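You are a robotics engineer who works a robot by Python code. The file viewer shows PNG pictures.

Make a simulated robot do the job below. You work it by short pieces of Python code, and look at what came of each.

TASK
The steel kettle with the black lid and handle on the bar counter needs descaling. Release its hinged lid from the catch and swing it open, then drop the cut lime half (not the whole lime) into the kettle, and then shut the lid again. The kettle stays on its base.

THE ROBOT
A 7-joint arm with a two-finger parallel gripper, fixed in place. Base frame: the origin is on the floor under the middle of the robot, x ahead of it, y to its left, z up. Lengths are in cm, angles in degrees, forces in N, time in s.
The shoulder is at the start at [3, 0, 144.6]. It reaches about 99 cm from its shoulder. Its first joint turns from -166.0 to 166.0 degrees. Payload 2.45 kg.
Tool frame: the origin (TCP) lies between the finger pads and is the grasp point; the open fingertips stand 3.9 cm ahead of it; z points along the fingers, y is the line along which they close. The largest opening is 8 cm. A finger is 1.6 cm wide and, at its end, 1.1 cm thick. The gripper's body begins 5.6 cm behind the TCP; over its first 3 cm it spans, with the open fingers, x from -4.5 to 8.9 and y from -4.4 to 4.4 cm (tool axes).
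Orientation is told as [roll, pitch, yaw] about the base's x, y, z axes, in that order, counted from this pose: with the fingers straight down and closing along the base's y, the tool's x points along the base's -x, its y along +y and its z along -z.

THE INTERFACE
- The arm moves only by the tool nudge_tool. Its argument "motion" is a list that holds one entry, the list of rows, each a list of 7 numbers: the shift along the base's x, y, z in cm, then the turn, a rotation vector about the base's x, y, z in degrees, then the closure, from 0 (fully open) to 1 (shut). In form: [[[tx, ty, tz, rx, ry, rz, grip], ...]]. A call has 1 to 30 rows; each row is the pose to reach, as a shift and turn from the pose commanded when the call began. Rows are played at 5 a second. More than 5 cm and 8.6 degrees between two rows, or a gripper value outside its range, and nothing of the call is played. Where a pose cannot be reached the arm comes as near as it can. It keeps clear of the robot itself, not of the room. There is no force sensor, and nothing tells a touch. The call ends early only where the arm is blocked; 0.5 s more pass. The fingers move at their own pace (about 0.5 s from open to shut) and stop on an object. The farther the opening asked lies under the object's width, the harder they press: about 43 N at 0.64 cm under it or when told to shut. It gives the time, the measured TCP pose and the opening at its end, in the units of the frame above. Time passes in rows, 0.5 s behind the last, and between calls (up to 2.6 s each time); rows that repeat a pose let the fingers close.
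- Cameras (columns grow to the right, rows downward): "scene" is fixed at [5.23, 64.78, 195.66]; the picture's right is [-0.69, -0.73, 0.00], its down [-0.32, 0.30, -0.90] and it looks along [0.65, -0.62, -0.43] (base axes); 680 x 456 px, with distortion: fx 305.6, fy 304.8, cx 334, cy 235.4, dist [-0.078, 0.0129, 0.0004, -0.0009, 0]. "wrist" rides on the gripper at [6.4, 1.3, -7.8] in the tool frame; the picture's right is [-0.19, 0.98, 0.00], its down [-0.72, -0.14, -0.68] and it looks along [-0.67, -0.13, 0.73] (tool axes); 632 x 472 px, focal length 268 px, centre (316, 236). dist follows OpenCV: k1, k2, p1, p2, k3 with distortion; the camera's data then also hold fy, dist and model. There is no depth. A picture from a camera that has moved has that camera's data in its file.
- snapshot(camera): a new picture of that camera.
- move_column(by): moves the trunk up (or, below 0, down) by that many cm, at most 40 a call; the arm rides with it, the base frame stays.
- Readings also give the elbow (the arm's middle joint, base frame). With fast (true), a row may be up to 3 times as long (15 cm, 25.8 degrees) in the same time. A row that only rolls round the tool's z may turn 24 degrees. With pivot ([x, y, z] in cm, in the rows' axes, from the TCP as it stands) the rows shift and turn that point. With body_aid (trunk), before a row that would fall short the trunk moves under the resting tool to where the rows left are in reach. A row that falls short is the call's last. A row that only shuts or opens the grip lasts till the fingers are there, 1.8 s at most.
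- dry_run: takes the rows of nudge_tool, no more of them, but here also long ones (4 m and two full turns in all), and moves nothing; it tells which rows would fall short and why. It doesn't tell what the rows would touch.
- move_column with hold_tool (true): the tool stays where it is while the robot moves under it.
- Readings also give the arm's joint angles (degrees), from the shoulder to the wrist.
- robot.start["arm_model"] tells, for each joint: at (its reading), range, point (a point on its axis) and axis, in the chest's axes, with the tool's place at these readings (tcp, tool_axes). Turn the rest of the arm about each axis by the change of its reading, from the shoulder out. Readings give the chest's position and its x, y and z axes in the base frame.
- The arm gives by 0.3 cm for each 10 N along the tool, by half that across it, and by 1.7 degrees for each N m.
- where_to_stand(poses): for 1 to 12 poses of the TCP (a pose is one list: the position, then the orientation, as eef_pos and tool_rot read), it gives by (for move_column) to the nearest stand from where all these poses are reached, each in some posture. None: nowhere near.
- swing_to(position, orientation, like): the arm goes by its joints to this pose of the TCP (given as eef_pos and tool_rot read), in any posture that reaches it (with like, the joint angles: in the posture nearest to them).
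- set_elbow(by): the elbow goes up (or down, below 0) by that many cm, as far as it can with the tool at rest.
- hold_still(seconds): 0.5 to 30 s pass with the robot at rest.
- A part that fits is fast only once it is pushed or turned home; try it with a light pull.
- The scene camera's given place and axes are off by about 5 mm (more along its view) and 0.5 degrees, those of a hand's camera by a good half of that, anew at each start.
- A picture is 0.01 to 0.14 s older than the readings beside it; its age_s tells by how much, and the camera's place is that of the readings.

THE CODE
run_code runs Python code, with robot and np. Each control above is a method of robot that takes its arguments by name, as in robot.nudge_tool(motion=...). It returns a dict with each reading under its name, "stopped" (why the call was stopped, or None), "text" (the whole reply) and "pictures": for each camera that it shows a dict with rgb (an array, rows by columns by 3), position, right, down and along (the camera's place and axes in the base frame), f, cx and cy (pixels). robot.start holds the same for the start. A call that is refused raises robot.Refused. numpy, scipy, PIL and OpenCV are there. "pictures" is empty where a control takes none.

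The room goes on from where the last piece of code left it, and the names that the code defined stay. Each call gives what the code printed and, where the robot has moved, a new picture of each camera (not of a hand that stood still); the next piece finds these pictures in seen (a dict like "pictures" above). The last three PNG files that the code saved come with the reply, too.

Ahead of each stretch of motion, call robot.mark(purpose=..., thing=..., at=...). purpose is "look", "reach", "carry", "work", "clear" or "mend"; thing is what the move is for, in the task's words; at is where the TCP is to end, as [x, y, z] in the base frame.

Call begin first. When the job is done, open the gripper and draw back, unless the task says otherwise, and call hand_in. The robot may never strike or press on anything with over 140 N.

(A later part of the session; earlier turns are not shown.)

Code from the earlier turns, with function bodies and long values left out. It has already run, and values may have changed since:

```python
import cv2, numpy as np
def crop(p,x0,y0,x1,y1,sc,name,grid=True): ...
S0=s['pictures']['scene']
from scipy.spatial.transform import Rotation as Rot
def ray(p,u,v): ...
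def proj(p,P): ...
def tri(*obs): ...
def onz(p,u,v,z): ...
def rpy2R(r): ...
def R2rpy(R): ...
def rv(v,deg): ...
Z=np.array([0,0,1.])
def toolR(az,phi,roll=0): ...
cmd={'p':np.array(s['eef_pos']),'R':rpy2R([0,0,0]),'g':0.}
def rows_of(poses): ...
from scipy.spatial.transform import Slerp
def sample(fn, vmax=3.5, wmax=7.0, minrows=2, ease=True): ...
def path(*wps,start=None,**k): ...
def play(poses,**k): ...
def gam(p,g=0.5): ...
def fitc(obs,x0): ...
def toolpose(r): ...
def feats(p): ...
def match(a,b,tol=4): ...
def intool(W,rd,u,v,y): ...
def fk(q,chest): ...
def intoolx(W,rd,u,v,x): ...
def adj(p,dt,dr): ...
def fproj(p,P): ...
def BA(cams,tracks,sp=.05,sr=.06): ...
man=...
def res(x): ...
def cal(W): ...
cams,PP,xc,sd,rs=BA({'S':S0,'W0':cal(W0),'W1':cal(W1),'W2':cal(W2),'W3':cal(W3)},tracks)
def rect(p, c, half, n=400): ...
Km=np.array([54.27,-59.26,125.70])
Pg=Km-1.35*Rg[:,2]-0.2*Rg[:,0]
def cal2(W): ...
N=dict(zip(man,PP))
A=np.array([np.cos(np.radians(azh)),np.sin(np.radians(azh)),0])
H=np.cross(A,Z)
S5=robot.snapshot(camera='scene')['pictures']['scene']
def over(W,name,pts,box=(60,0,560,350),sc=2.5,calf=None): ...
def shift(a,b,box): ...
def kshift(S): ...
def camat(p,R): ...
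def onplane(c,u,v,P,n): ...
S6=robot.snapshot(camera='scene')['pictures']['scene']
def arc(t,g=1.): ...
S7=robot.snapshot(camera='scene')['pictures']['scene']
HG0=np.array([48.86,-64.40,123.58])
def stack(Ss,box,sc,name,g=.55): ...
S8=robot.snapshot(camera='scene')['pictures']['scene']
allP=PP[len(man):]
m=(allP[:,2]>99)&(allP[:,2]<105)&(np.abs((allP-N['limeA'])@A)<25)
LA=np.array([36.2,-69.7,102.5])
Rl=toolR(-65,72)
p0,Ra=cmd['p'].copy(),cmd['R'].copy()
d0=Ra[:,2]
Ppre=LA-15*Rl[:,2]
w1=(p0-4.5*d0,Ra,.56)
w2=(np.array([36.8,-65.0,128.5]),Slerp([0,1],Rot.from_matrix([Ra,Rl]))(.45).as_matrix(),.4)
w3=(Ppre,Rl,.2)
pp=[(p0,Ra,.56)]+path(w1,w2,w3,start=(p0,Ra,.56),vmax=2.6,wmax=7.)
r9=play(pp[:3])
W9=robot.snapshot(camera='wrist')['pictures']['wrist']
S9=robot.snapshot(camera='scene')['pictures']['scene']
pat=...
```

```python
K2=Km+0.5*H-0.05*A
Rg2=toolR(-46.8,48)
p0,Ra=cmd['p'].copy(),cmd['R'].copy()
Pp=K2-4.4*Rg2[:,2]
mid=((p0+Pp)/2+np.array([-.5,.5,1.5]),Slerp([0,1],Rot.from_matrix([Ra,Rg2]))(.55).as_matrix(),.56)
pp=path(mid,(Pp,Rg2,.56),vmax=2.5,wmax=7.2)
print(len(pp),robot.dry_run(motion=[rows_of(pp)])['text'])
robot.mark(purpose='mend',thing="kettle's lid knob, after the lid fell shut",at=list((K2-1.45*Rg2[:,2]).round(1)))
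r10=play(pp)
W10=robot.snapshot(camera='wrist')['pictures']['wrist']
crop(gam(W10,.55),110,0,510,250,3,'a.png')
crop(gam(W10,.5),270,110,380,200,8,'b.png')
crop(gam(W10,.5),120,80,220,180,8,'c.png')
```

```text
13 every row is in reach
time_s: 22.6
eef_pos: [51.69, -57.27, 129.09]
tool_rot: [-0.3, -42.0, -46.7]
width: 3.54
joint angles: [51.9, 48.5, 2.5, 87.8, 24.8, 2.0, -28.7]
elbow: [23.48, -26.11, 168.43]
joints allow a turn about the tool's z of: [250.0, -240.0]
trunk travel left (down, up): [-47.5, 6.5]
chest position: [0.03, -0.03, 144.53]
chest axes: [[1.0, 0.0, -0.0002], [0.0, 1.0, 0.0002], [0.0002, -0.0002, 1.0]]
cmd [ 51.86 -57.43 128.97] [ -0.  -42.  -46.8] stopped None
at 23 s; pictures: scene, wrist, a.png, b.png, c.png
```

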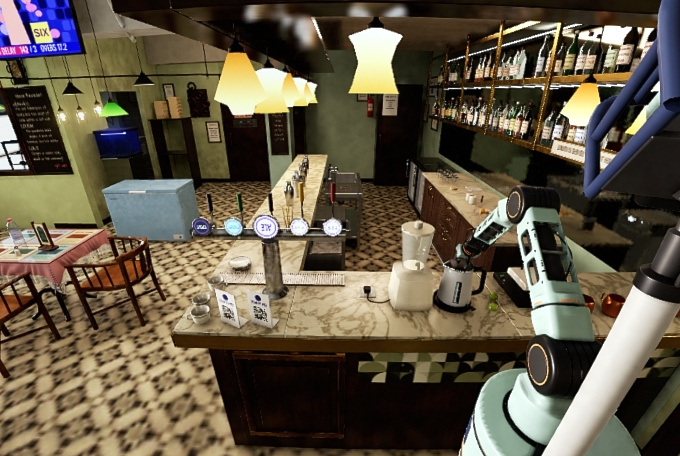

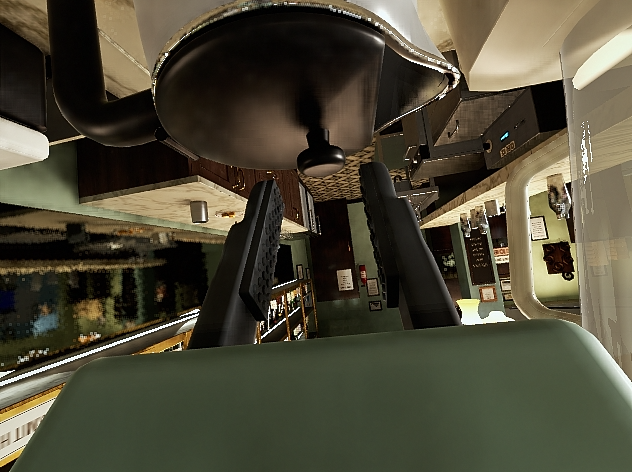

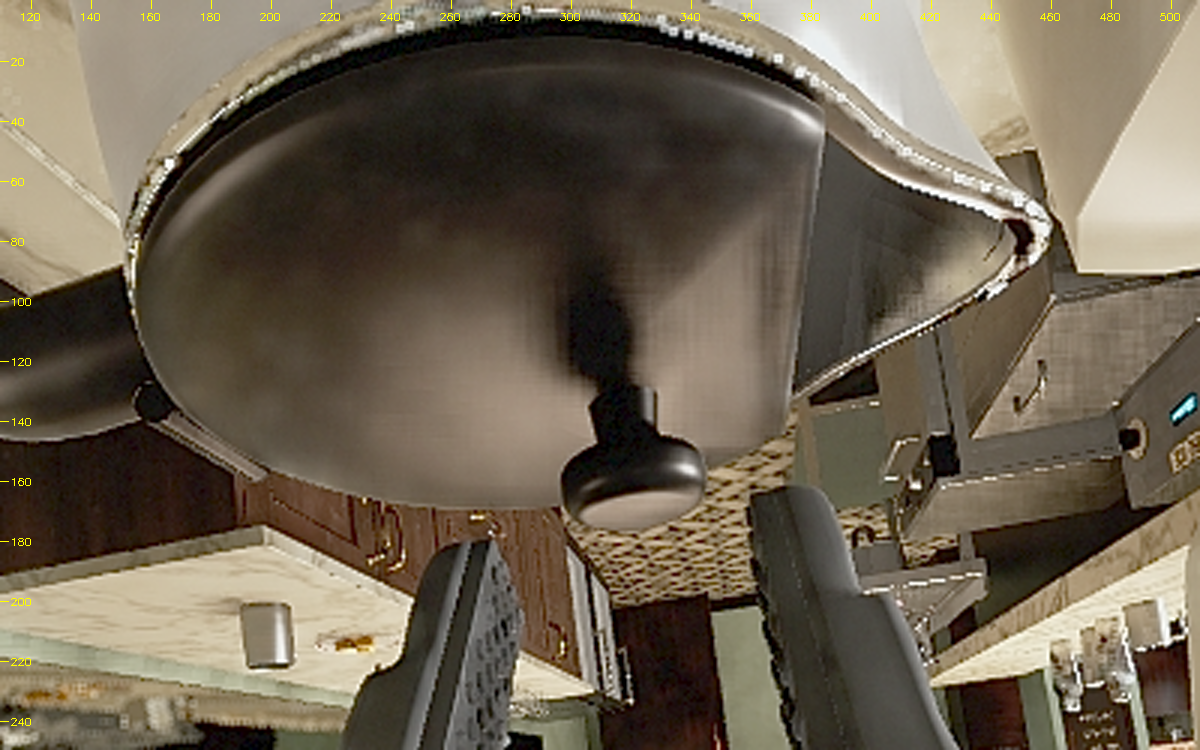

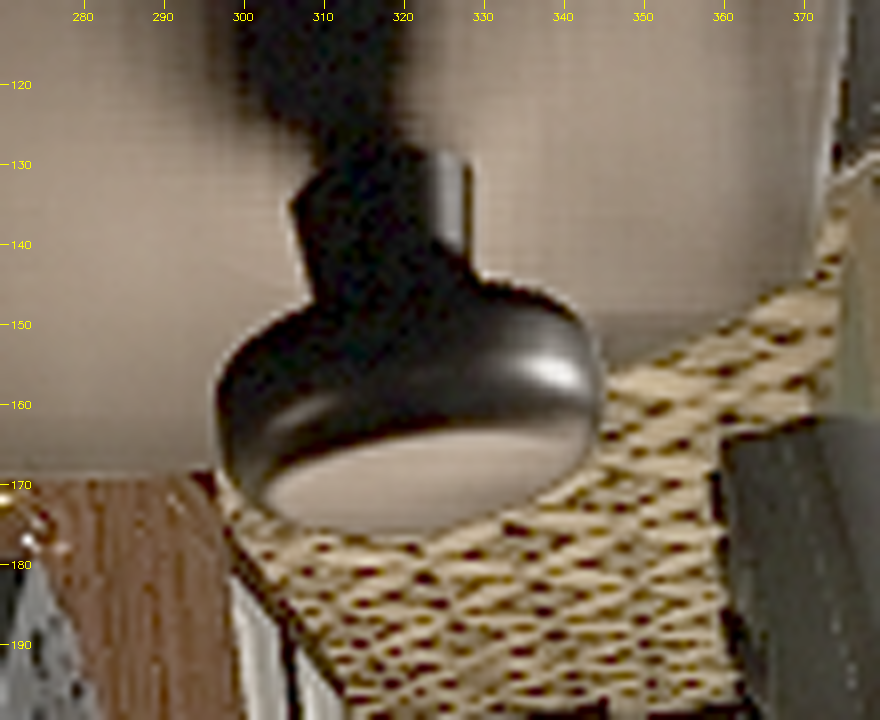

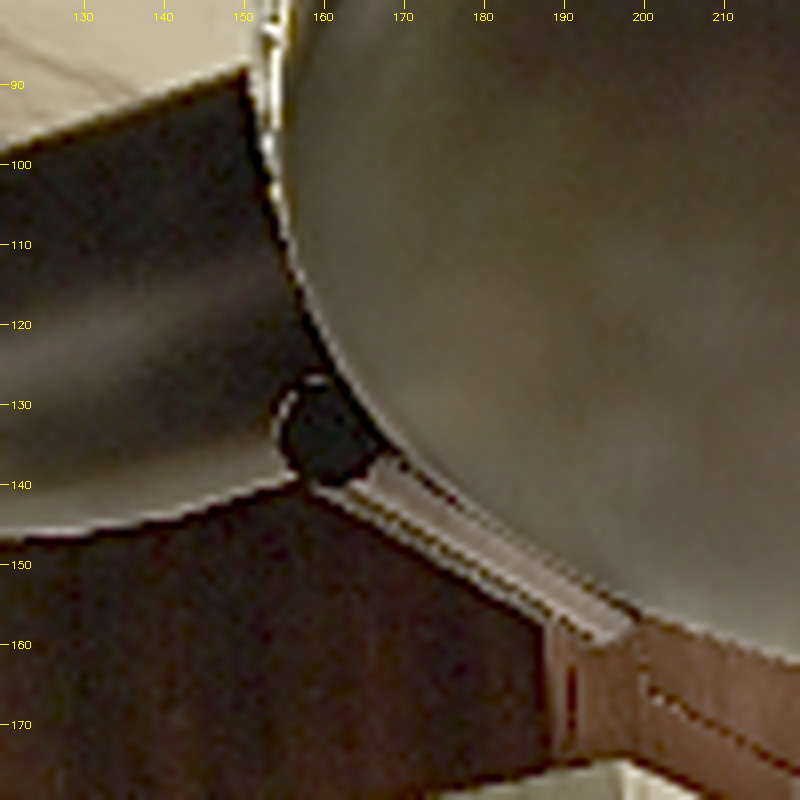

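```python
Pg2=K2-0.12*H-1.35*Rg2[:,2]-0.2*Rg2[:,0]+0.06*Z
Rz=rv(Z,-1.5);A2=Rz@A;H2=Rz@H
HG2=Pg2+Rz@(HG0-Pg+0.15*H)-0.06*Z;print(Pg2,HG2)
def ss(t,a,b): x=np.clip((t-a)/(b-a),0,1);return x*x*(3-2*x)
def arc(t,g=1.): return (HG2+rv(A2,t)@(Pg2-HG2)-0.35*H*ss(t,0,16)-0.3*Z*ss(t,52,80),rv(A2,t)@Rg2,g)
p0=cmd['p'].copy()
robot.mark(purpose='reach',thing="kettle's lid knob",at=list(Pg2.round(1)))
r11=play([(p0+(Pg2-p0)*t,Rg2,.56) for t in(.3,.65,.9,1)]+[(Pg2,Rg2,1.)])
W11=robot.snapshot(camera='wrist')['pictures']['wrist']
if 2.2<r11['width']<2.55:
    robot.mark(purpose='work',thing="kettle's lid: release it from the catch and swing it open",at=list(arc(80)[0].round(1)))
    r12=play([arc(t) for t in(1.5,3.5,6.5,10.5,15.5,21,27,33,39,45,51,57,62.5,67.5,71.5,74)])
    W12=robot.snapshot(camera='wrist')['pictures']['wrist'];S12=robot.snapshot(camera='scene')['pictures']['scene']
    def ks(S): print({k:tuple(map(float,shift(S0,S,b))) for k,(b,P) in pat.items()})
    ks(S12)
    stack([W11,W12],(60,0,430,240),2,'b.png',.45)
    stack([S9,S12],(425,236,490,320),10,'a.png')
```

```text
[ 53.44850552 -58.94213177 126.89707164] [ 48.31134632 -64.59357659 123.58      ]
time_s: 24.6
eef_pos: [53.31, -58.88, 127.04]
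tool_rot: [-0.3, -42.0, -46.7]
width: 2.38
joint angles: [50.7, 52.7, 1.2, 82.6, 25.0, 3.1, -28.0]
elbow: [25.04, -27.02, 166.06]
joints allow a turn about the tool's z of: [250.0, -240.0]
trunk travel left (down, up): [-47.5, 6.5]
chest position: [0.04, -0.03, 144.53]
chest axes: [[1.0, -0.0002, -0.0003], [0.0002, 1.0, 0.0002], [0.0003, -0.0002, 1.0]]
cmd [ 53.45 -58.94 126.9 ] [  0.  -42.  -46.8] stopped None
time_s: 28.2
eef_pos: [47.51, -64.78, 131.64]
tool_rot: [77.9, -10.5, -87.8]
width: 2.38
joint angles: [95.3, 78.8, 55.8, 66.3, 39.5, 38.6, -36.7]
elbow: [2.47, -40.13, 149.97]
joints allow a turn about the tool's z of: [220.0, -190.0]
trunk travel left (down, up): [-47.5, 6.5]
chest position: [0.05, -0.08, 144.53]
chest axes: [[1.0, 0.0001, -0.0004], [-0.0001, 1.0, 0.0006], [0.0004, -0.0006, 1.0]]
cmd [ 47.36 -64.67 131.55] [ 77.9 -10.6 -87.6] stopped None
{'spout': (-0.25, -0.07), 'gt': (-0.29, -0.09), 'gb': (-0.31, -0.13), 'hup': (0.13, 0.09), 'hlow': (0.13, 0.32), 'sw': (-0.14, 0.11)}
at 28 s; pictures: scene, wrist, b.png, a.png
```

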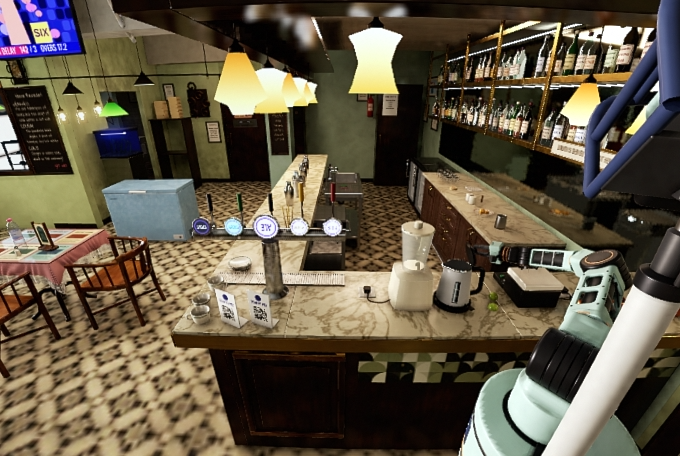

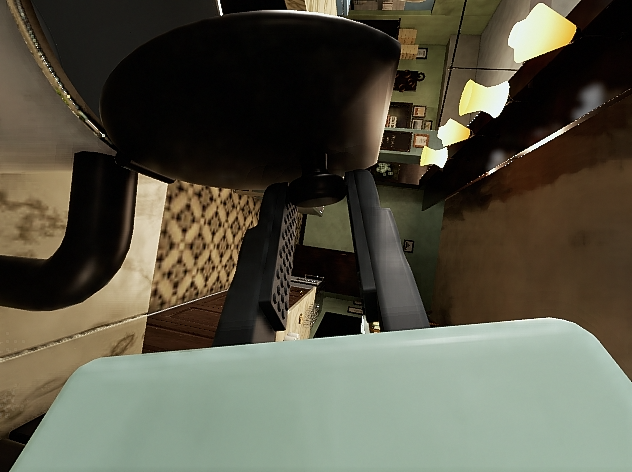

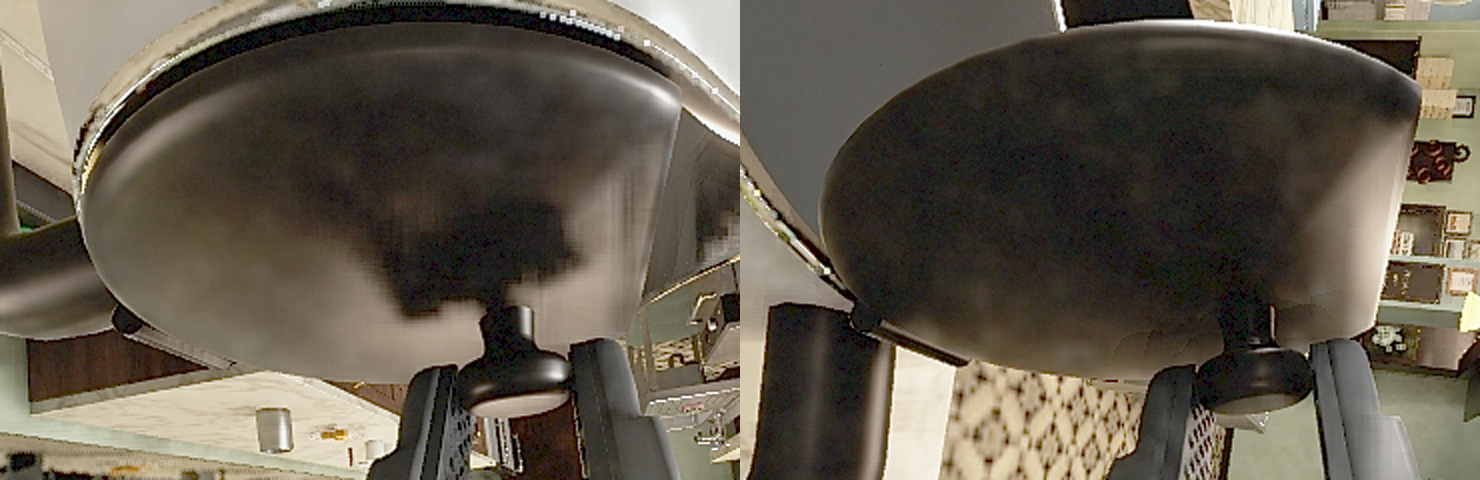

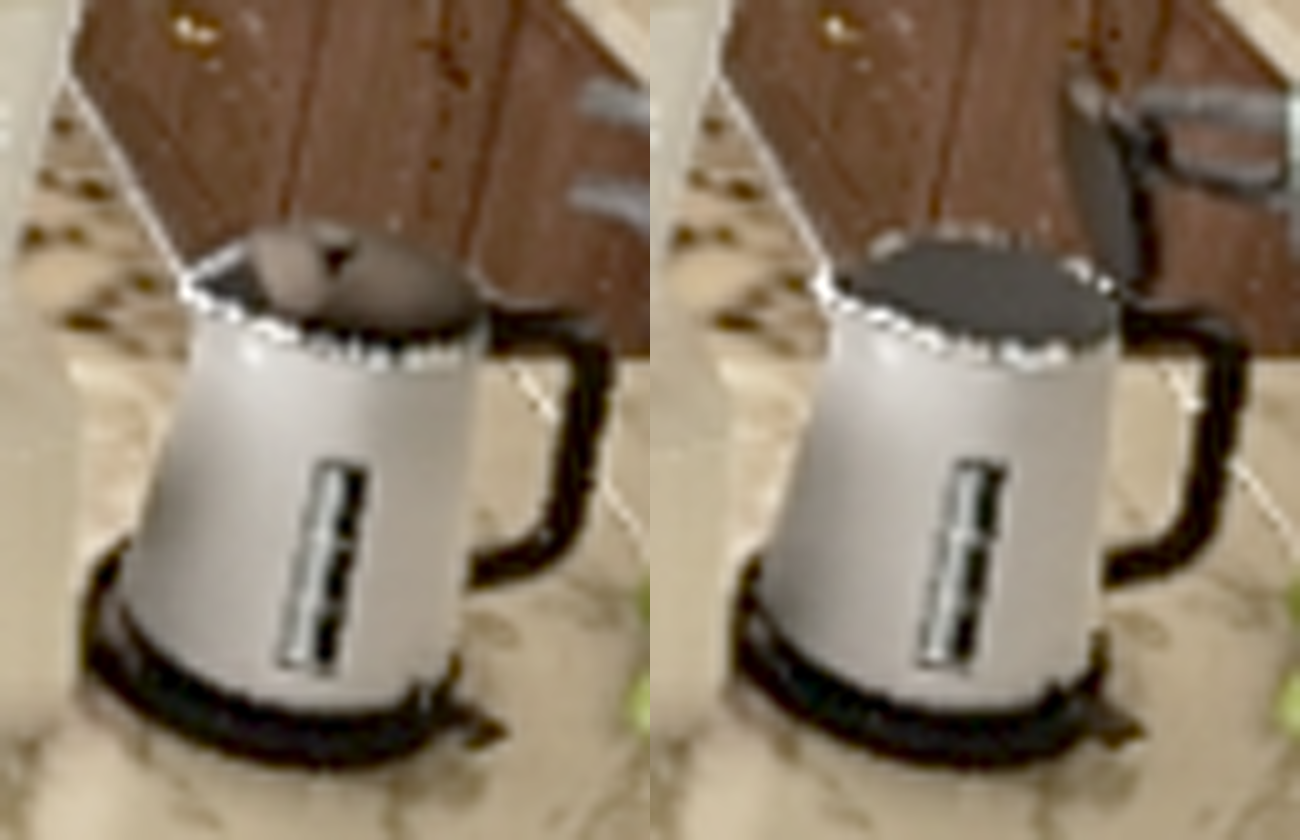

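```python
robot.mark(purpose='work',thing="kettle's lid: swing it open to its stop",at=list(arc(81)[0].round(1)))
r13=play([arc(t) for t in(76,78.5,80.3,81)])
W13=robot.snapshot(camera='wrist')['pictures']['wrist'];S13=robot.snapshot(camera='scene')['pictures']['scene']
ks(S13)
stack([W12,W13],(0,100,200,330),3.5,'b.png',.45)
stack([S12,S13],(425,236,490,320),10,'a.png')
```

```text
time_s: 29.2
eef_pos: [46.72, -65.32, 131.36]
tool_rot: [83.1, -5.8, -88.5]
width: 2.38
joint angles: [95.8, 82.1, 57.1, 63.4, 41.2, 43.0, -35.2]
elbow: [2.62, -40.6, 148.07]
joints allow a turn about the tool's z of: [220.0, -180.0]
trunk travel left (down, up): [-47.5, 6.5]
chest position: [0.04, -0.02, 144.53]
chest axes: [[1.0, 0.0001, -0.0004], [-0.0001, 1.0, 0.0001], [0.0004, -0.0001, 1.0]]
cmd [ 46.64 -65.35 131.32] [ 83.2  -5.9 -88.4] stopped None
{'spout': (-0.18, -0.17), 'gt': (-0.25, -0.12), 'gb': (-0.31, -0.07), 'hup': (0.16, 0.02), 'hlow': (0.19, 0.32), 'sw': (-0.01, 0.11)}
at 29 s; pictures: scene, wrist, b.png, a.png
```

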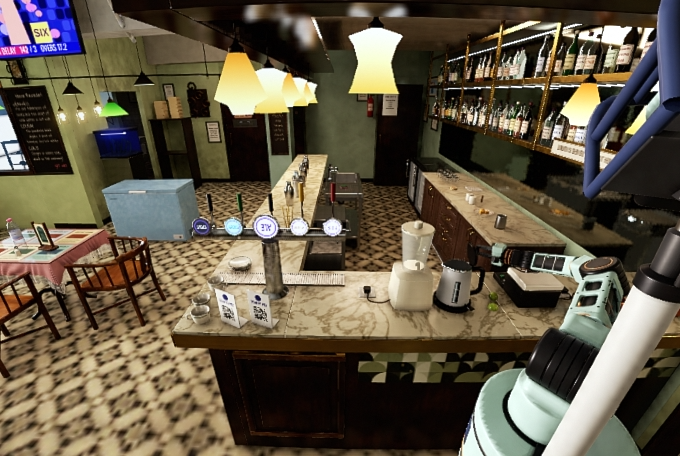

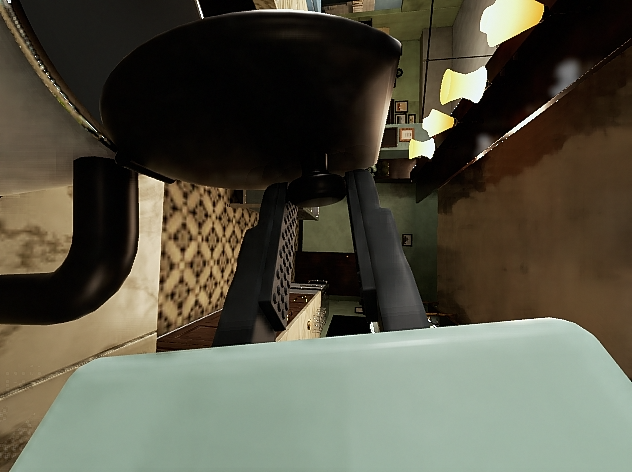

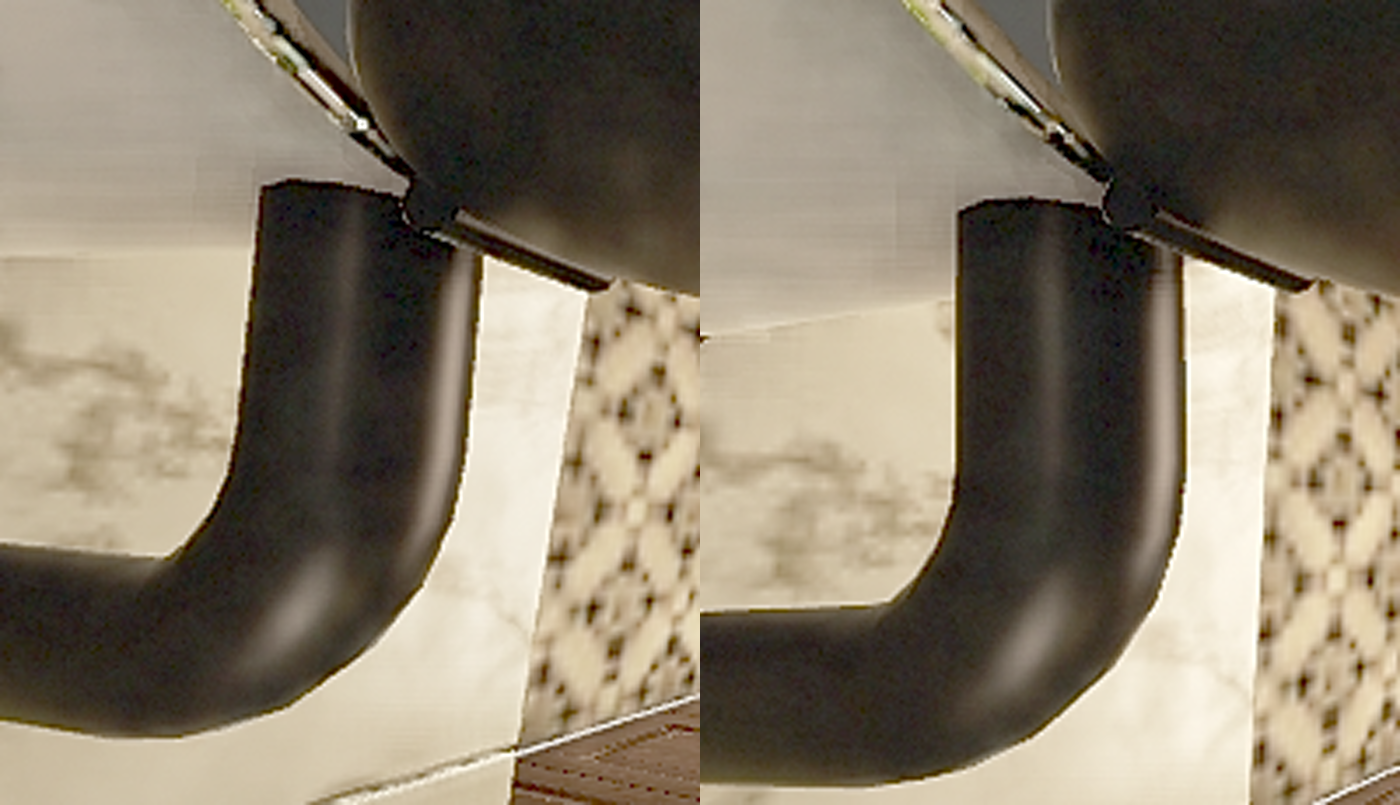

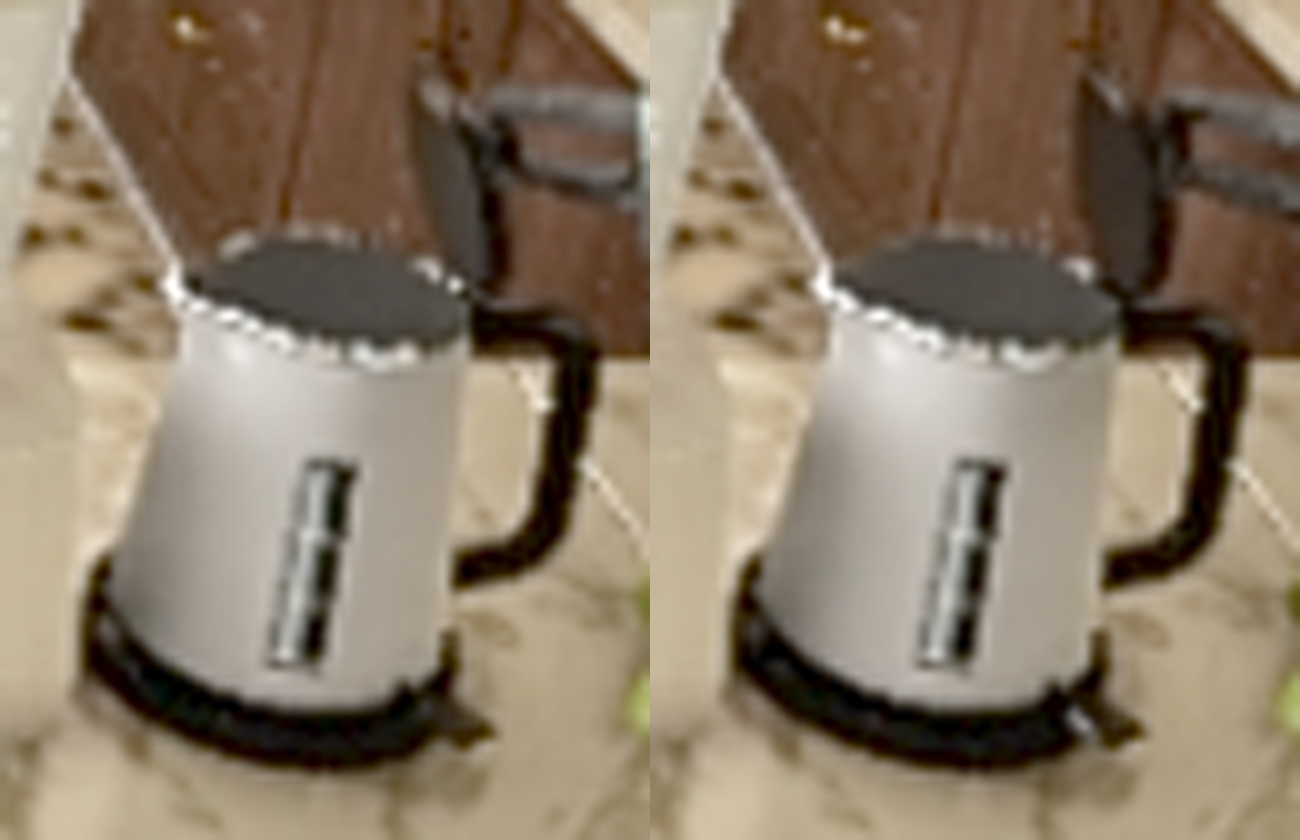

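```python
robot.mark(purpose='work',thing="kettle's lid: swing it open to its stop",at=list(arc(87)[0].round(1)))
r14=play([arc(t) for t in(82.5,84.5,86.2,87)])
W14=robot.snapshot(camera='wrist')['pictures']['wrist'];S14=robot.snapshot(camera='scene')['pictures']['scene']
ks(S14)
stack([W13,W14],(0,100,200,360),3.5,'b.png',.45)
stack([S13,S14],(425,236,490,320),10,'a.png')
```

```text
time_s: 30.4
eef_pos: [46.2, -65.81, 131.16]
tool_rot: [87.3, -2.5, -88.6]
width: 2.38
joint angles: [96.2, 84.7, 58.5, 61.4, 42.8, 46.1, -34.4]
elbow: [2.06, -40.85, 146.3]
joints allow a turn about the tool's z of: [210.0, -180.0]
trunk travel left (down, up): [-47.5, 6.5]
chest position: [0.03, -0.0, 144.53]
chest axes: [[1.0, 0.0001, -0.0003], [-0.0001, 1.0, 0.0], [0.0003, 0.0, 1.0]]
cmd [ 46.03 -65.92 131.06] [ 87.7  -1.9 -88.7] stopped None
{'spout': (0.62, -0.52), 'gt': (0.45, -0.15), 'gb': (0.06, -0.39), 'hup': (0.93, 0.08), 'hlow': (0.58, 0.47), 'sw': (-0.2, 0.26)}
at 30 s; pictures: scene, wrist, b.png, a.png
```

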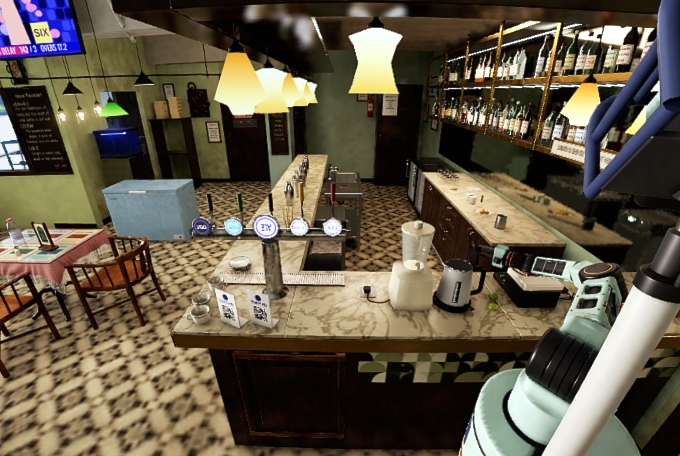

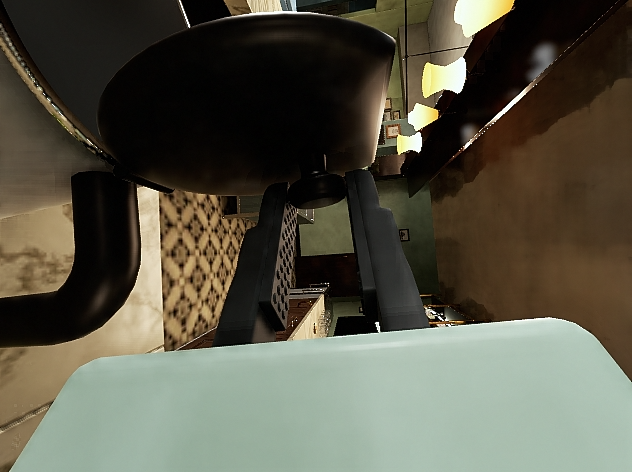

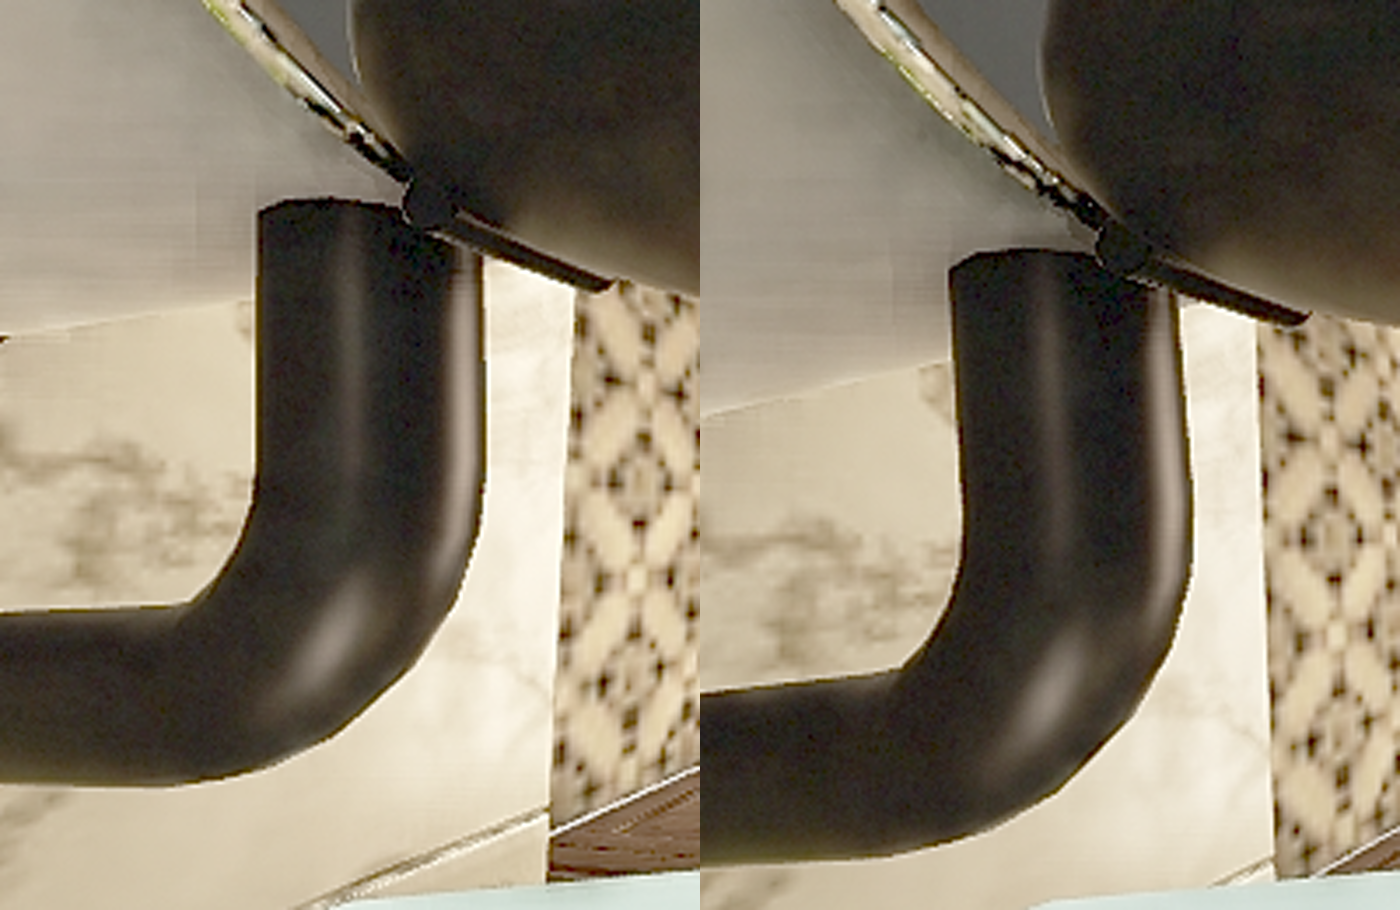

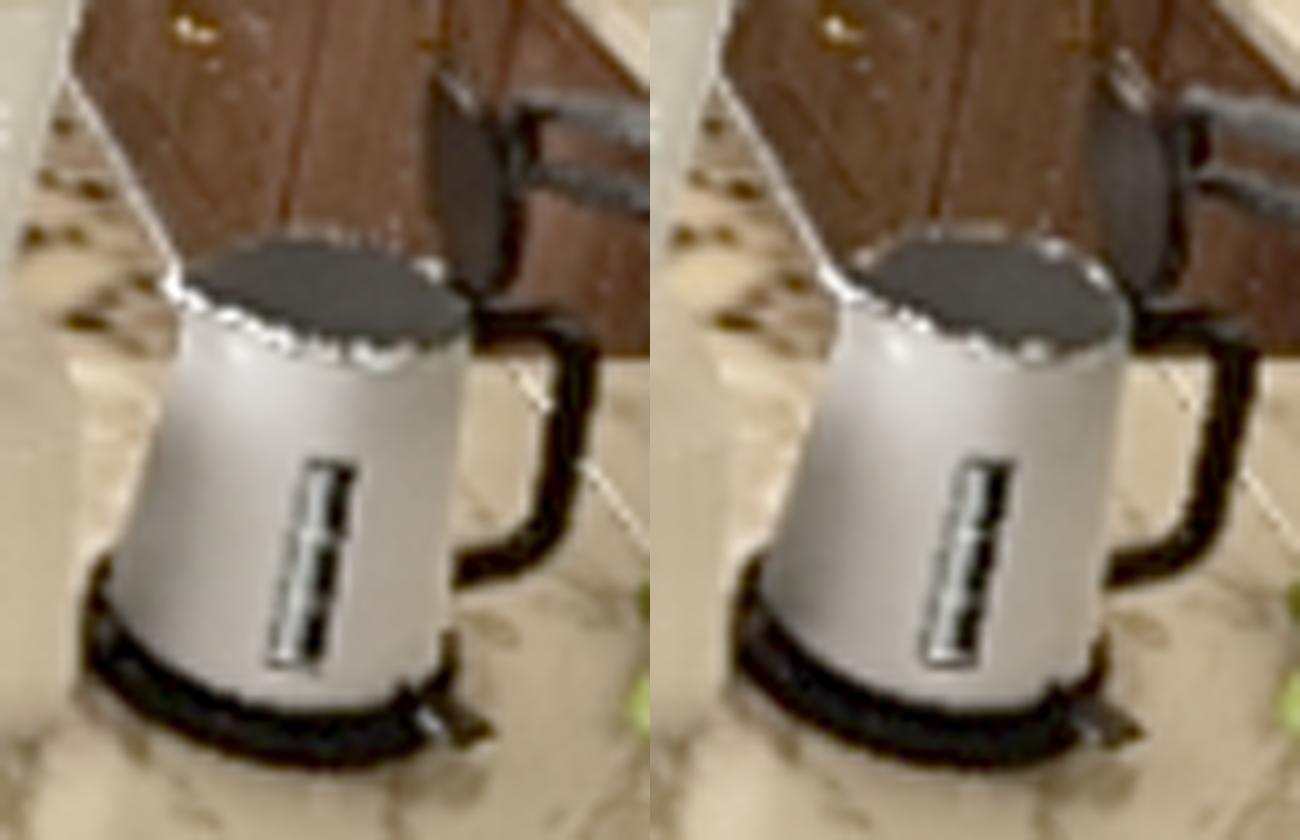

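```python
p0,Ra=cmd['p'].copy(),cmd['R'].copy()
edge=HG2+2*H2;edge[2]=104.5
def back(t): return (edge+rv(A2,-t)@(p0-edge),rv(A2,-1.6*t)@Ra,1.)
print(back(1.2)[0]-p0)
robot.mark(purpose='work',thing="kettle's lid: rest it on its stop",at=list(back(1.2)[0].round(1)))
r15=play([back(t) for t in(.4,.85,1.2)])
W15=robot.snapshot(camera='wrist')['pictures']['wrist'];S15=robot.snapshot(camera='scene')['pictures']['scene']
ks(S15)
stack([W14,W15],(0,100,200,360),3.5,'b.png',.45)
stack([S13,S15],(425,236,490,320),10,'a.png')
```

```text
[0.40486476 0.38152525 0.00598972]
time_s: 31.5
eef_pos: [46.59, -65.33, 131.11]
tool_rot: [86.4, -3.0, -88.6]
width: 2.38
joint angles: [96.0, 84.1, 58.3, 62.3, 42.6, 44.9, -34.7]
elbow: [2.21, -40.79, 146.91]
joints allow a turn about the tool's z of: [210.0, -180.0]
trunk travel left (down, up): [-47.5, 6.5]
chest position: [0.03, -0.0, 144.53]
chest axes: [[1.0, 0.0001, -0.0003], [-0.0001, 1.0, 0.0], [0.0003, 0.0, 1.0]]
cmd [ 46.44 -65.53 131.06] [ 86.3  -3.2 -88.6] stopped None
{'spout': (-0.27, -0.28), 'gt': (-0.3, -0.08), 'gb': (-0.35, -0.08), 'hup': (0.24, 0.12), 'hlow': (0.26, 0.38), 'sw': (-0.18, 0.16)}
at 32 s; pictures: scene, wrist, b.png, a.png
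```

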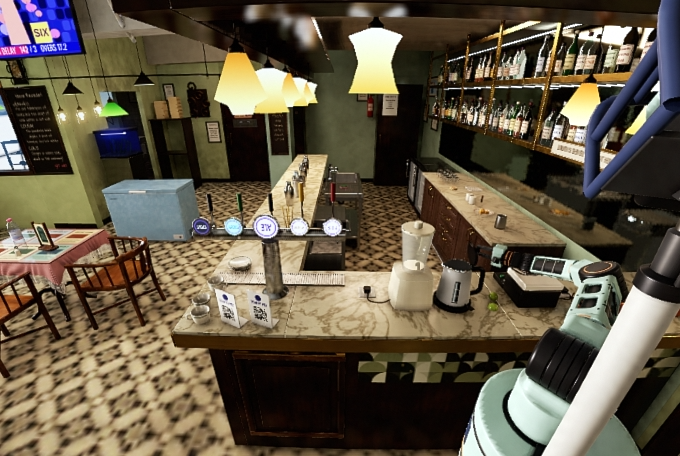

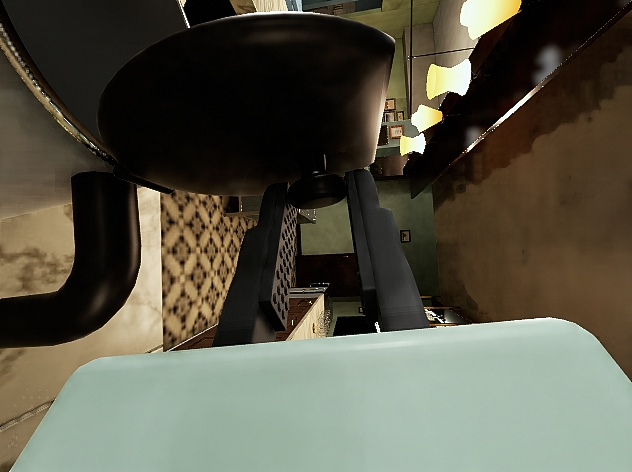

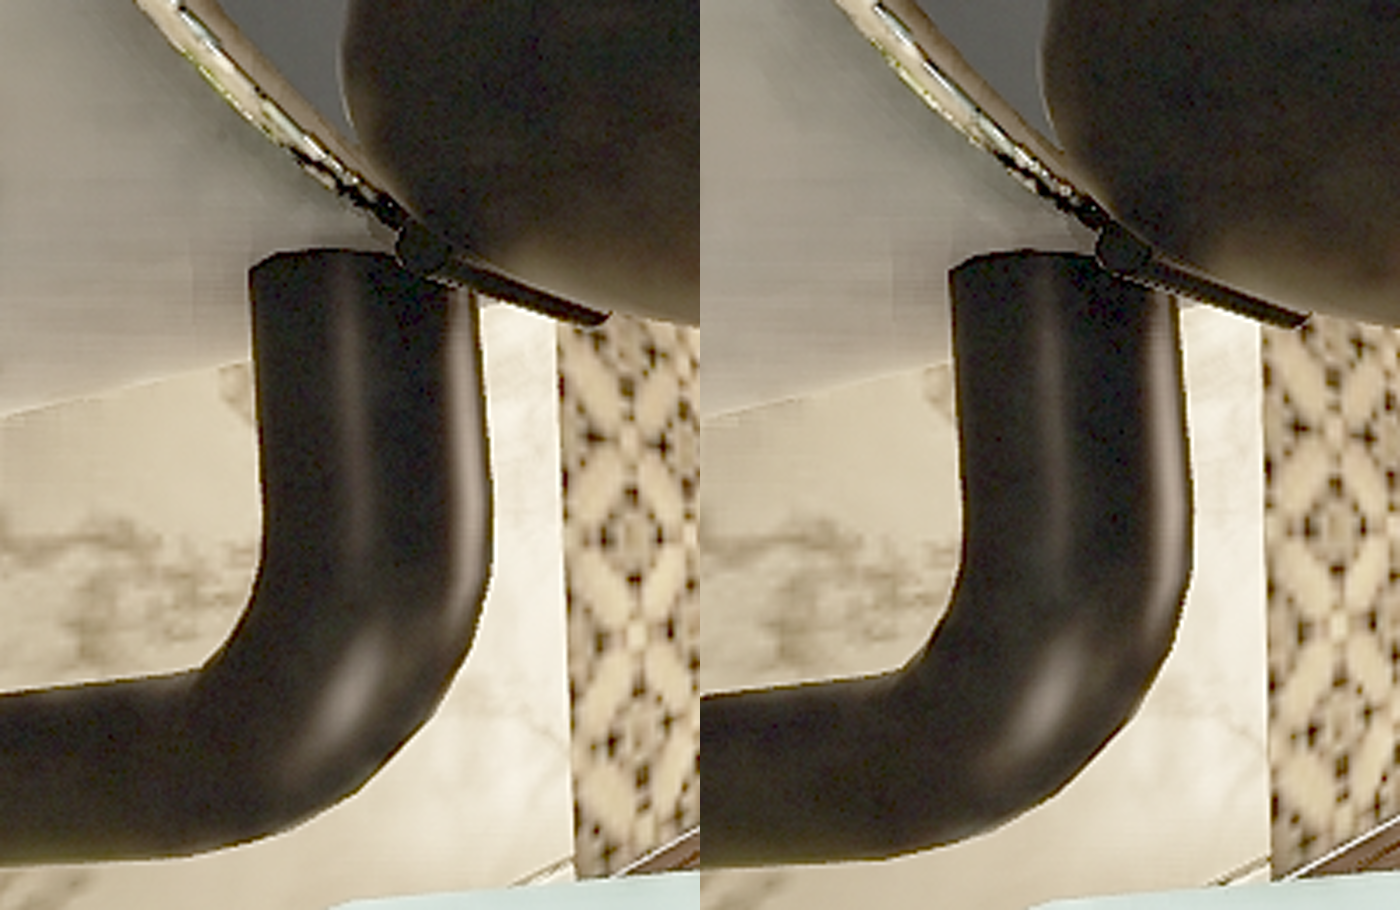

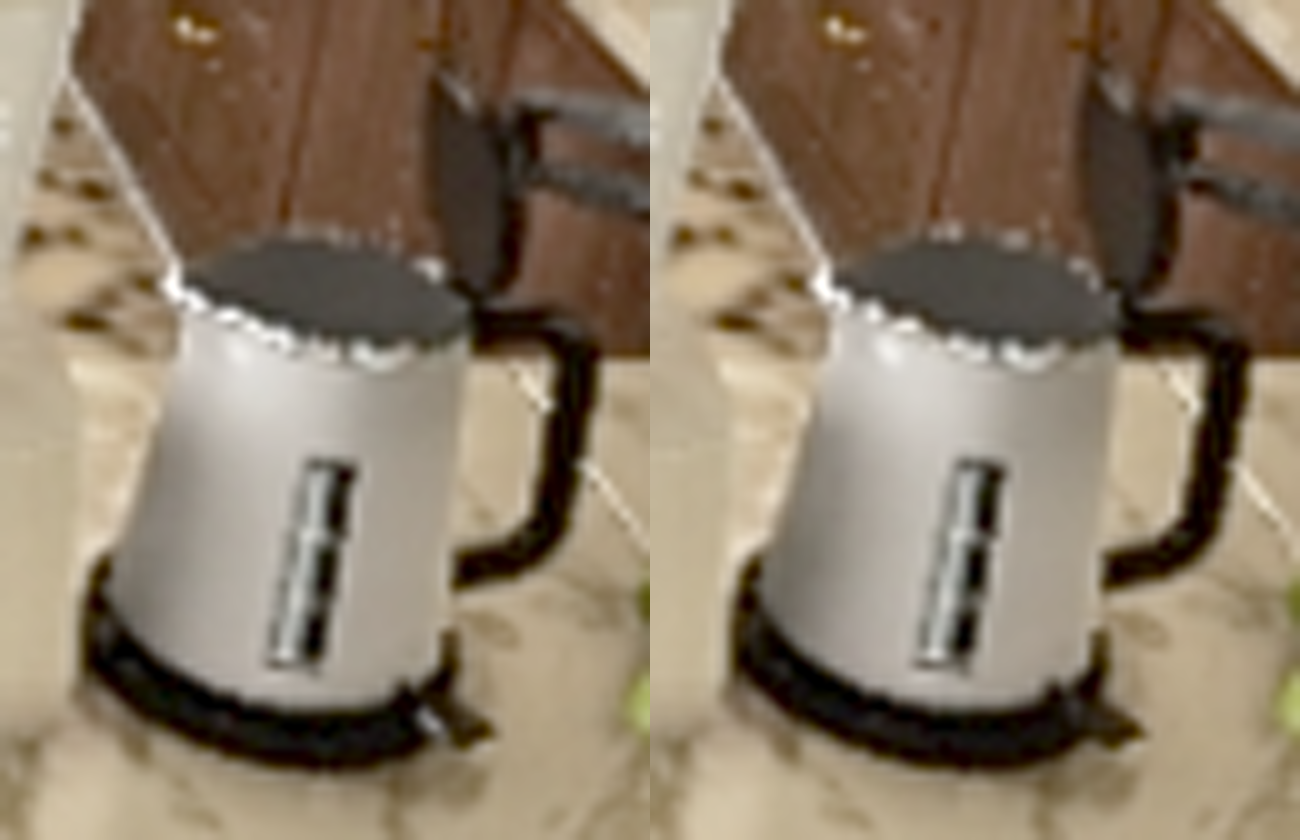

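```python
p0,Ra=cmd['p'].copy(),cmd['R'].copy()
robot.mark(purpose='clear',thing="kettle's lid knob",at=list((p0-4*Ra[:,2]).round(1)))
r16=play([(p0,Ra,.62)])
W16=robot.snapshot(camera='wrist')['pictures']['wrist'];S16=robot.snapshot(camera='scene')['pictures']['scene']
ks(S16)
stack([W15,W16],(60,0,430,240),2,'b.png',.45)
```

```text
time_s: 32.4
eef_pos: [46.51, -65.51, 131.25]
tool_rot: [86.0, -3.3, -88.7]
width: 3.01
joint angles: [96.1, 83.9, 58.2, 62.5, 42.5, 44.7, -34.8]
elbow: [2.18, -40.76, 147.08]
joints allow a turn about the tool's z of: [210.0, -180.0]
trunk travel left (down, up): [-47.5, 6.5]
chest position: [0.04, -0.01, 144.53]
chest axes: [[1.0, 0.0001, -0.0004], [-0.0001, 1.0, 0.0001], [0.0004, -0.0001, 1.0]]
cmd [ 46.44 -65.53 131.06] [ 86.3  -3.2 -88.6] stopped None
{'spout': (-0.28, -0.25), 'gt': (-0.33, -0.05), 'gb': (-0.4, -0.11), 'hup': (0.21, 0.01), 'hlow': (0.24, 0.38), 'sw': (-0.21, 0.23)}
at 32 s; pictures: scene, wrist, b.png
```

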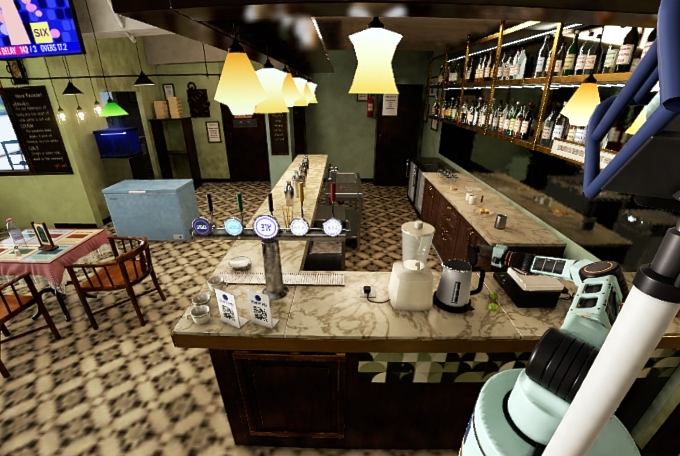

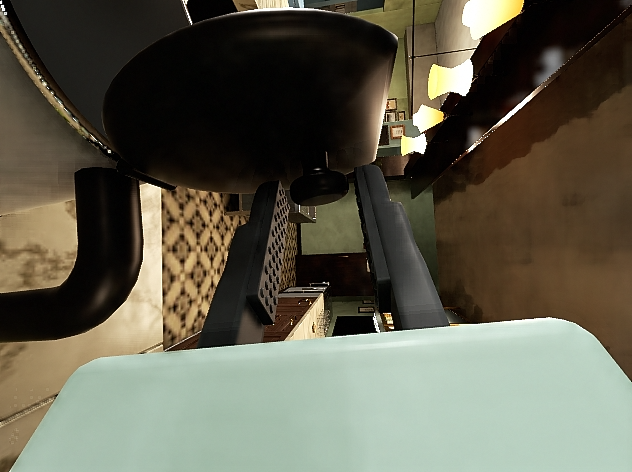

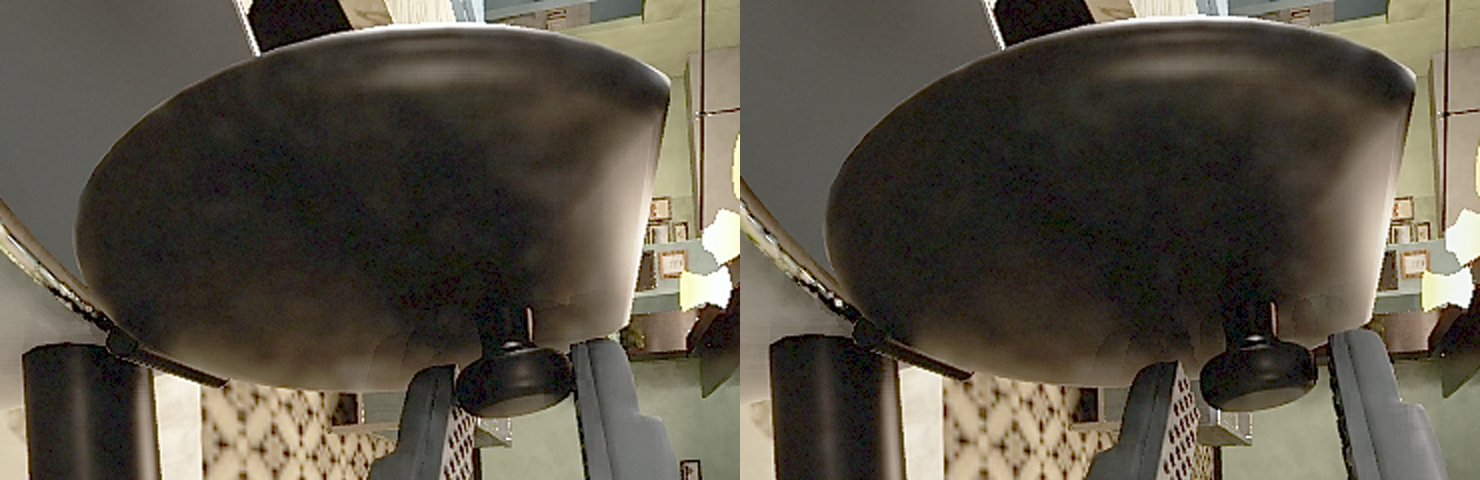

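```python
Popen,Ropen=cmd['p'].copy(),cmd['R'].copy();p0,Ra=Popen,Ropen;d0=Ra[:,2]
w1=(p0-4*d0,Ra,.62)
w2=(np.array([36.8,-65.2,128.3]),Slerp([0,1],Rot.from_matrix([Ra,Rl]))(.45).as_matrix(),.42)
Ppre=LA-14*Rl[:,2]
w3=(Ppre,Rl,.2)
pp=[(p0-.7*d0,Ra,.62),(p0-2.2*d0,Ra,.62),w1]+path(w2,w3,start=w1,vmax=2.6,wmax=7.)
print(len(pp),robot.dry_run(motion=[rows_of(pp)])['text'])
robot.mark(purpose='reach',thing="cut lime half",at=list((LA-2*Rl[:,2]).round(1)))
r17=play(pp)
W17=robot.snapshot(camera='wrist')['pictures']['wrist'];S17=robot.snapshot(camera='scene')['pictures']['scene']
crop(gam(W17,.8),230,20,410,200,6,'a.png')
crop(gam(S17,.7),425,225,515,320,9,'c.png')
```

```text
17 every row is in reach
time_s: 36.5
eef_pos: [34.48, -65.66, 115.97]
tool_rot: [0.1, -17.8, -65.1]
width: 6.71
joint angles: [62.2, 62.7, -3.7, 73.6, 6.5, 25.9, -3.7]
elbow: [20.2, -33.68, 159.5]
joints allow a turn about the tool's z of: [210.0, -210.0]
trunk travel left (down, up): [-47.5, 6.5]
chest position: [0.03, -0.03, 144.53]
chest axes: [[1.0, 0.0001, -0.0003], [-0.0001, 1.0, 0.0002], [0.0003, -0.0002, 1.0]]
cmd [ 34.37 -65.78 115.81] [  0. -18. -65.] stopped None
at 37 s; pictures: scene, wrist, a.png, c.png
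```

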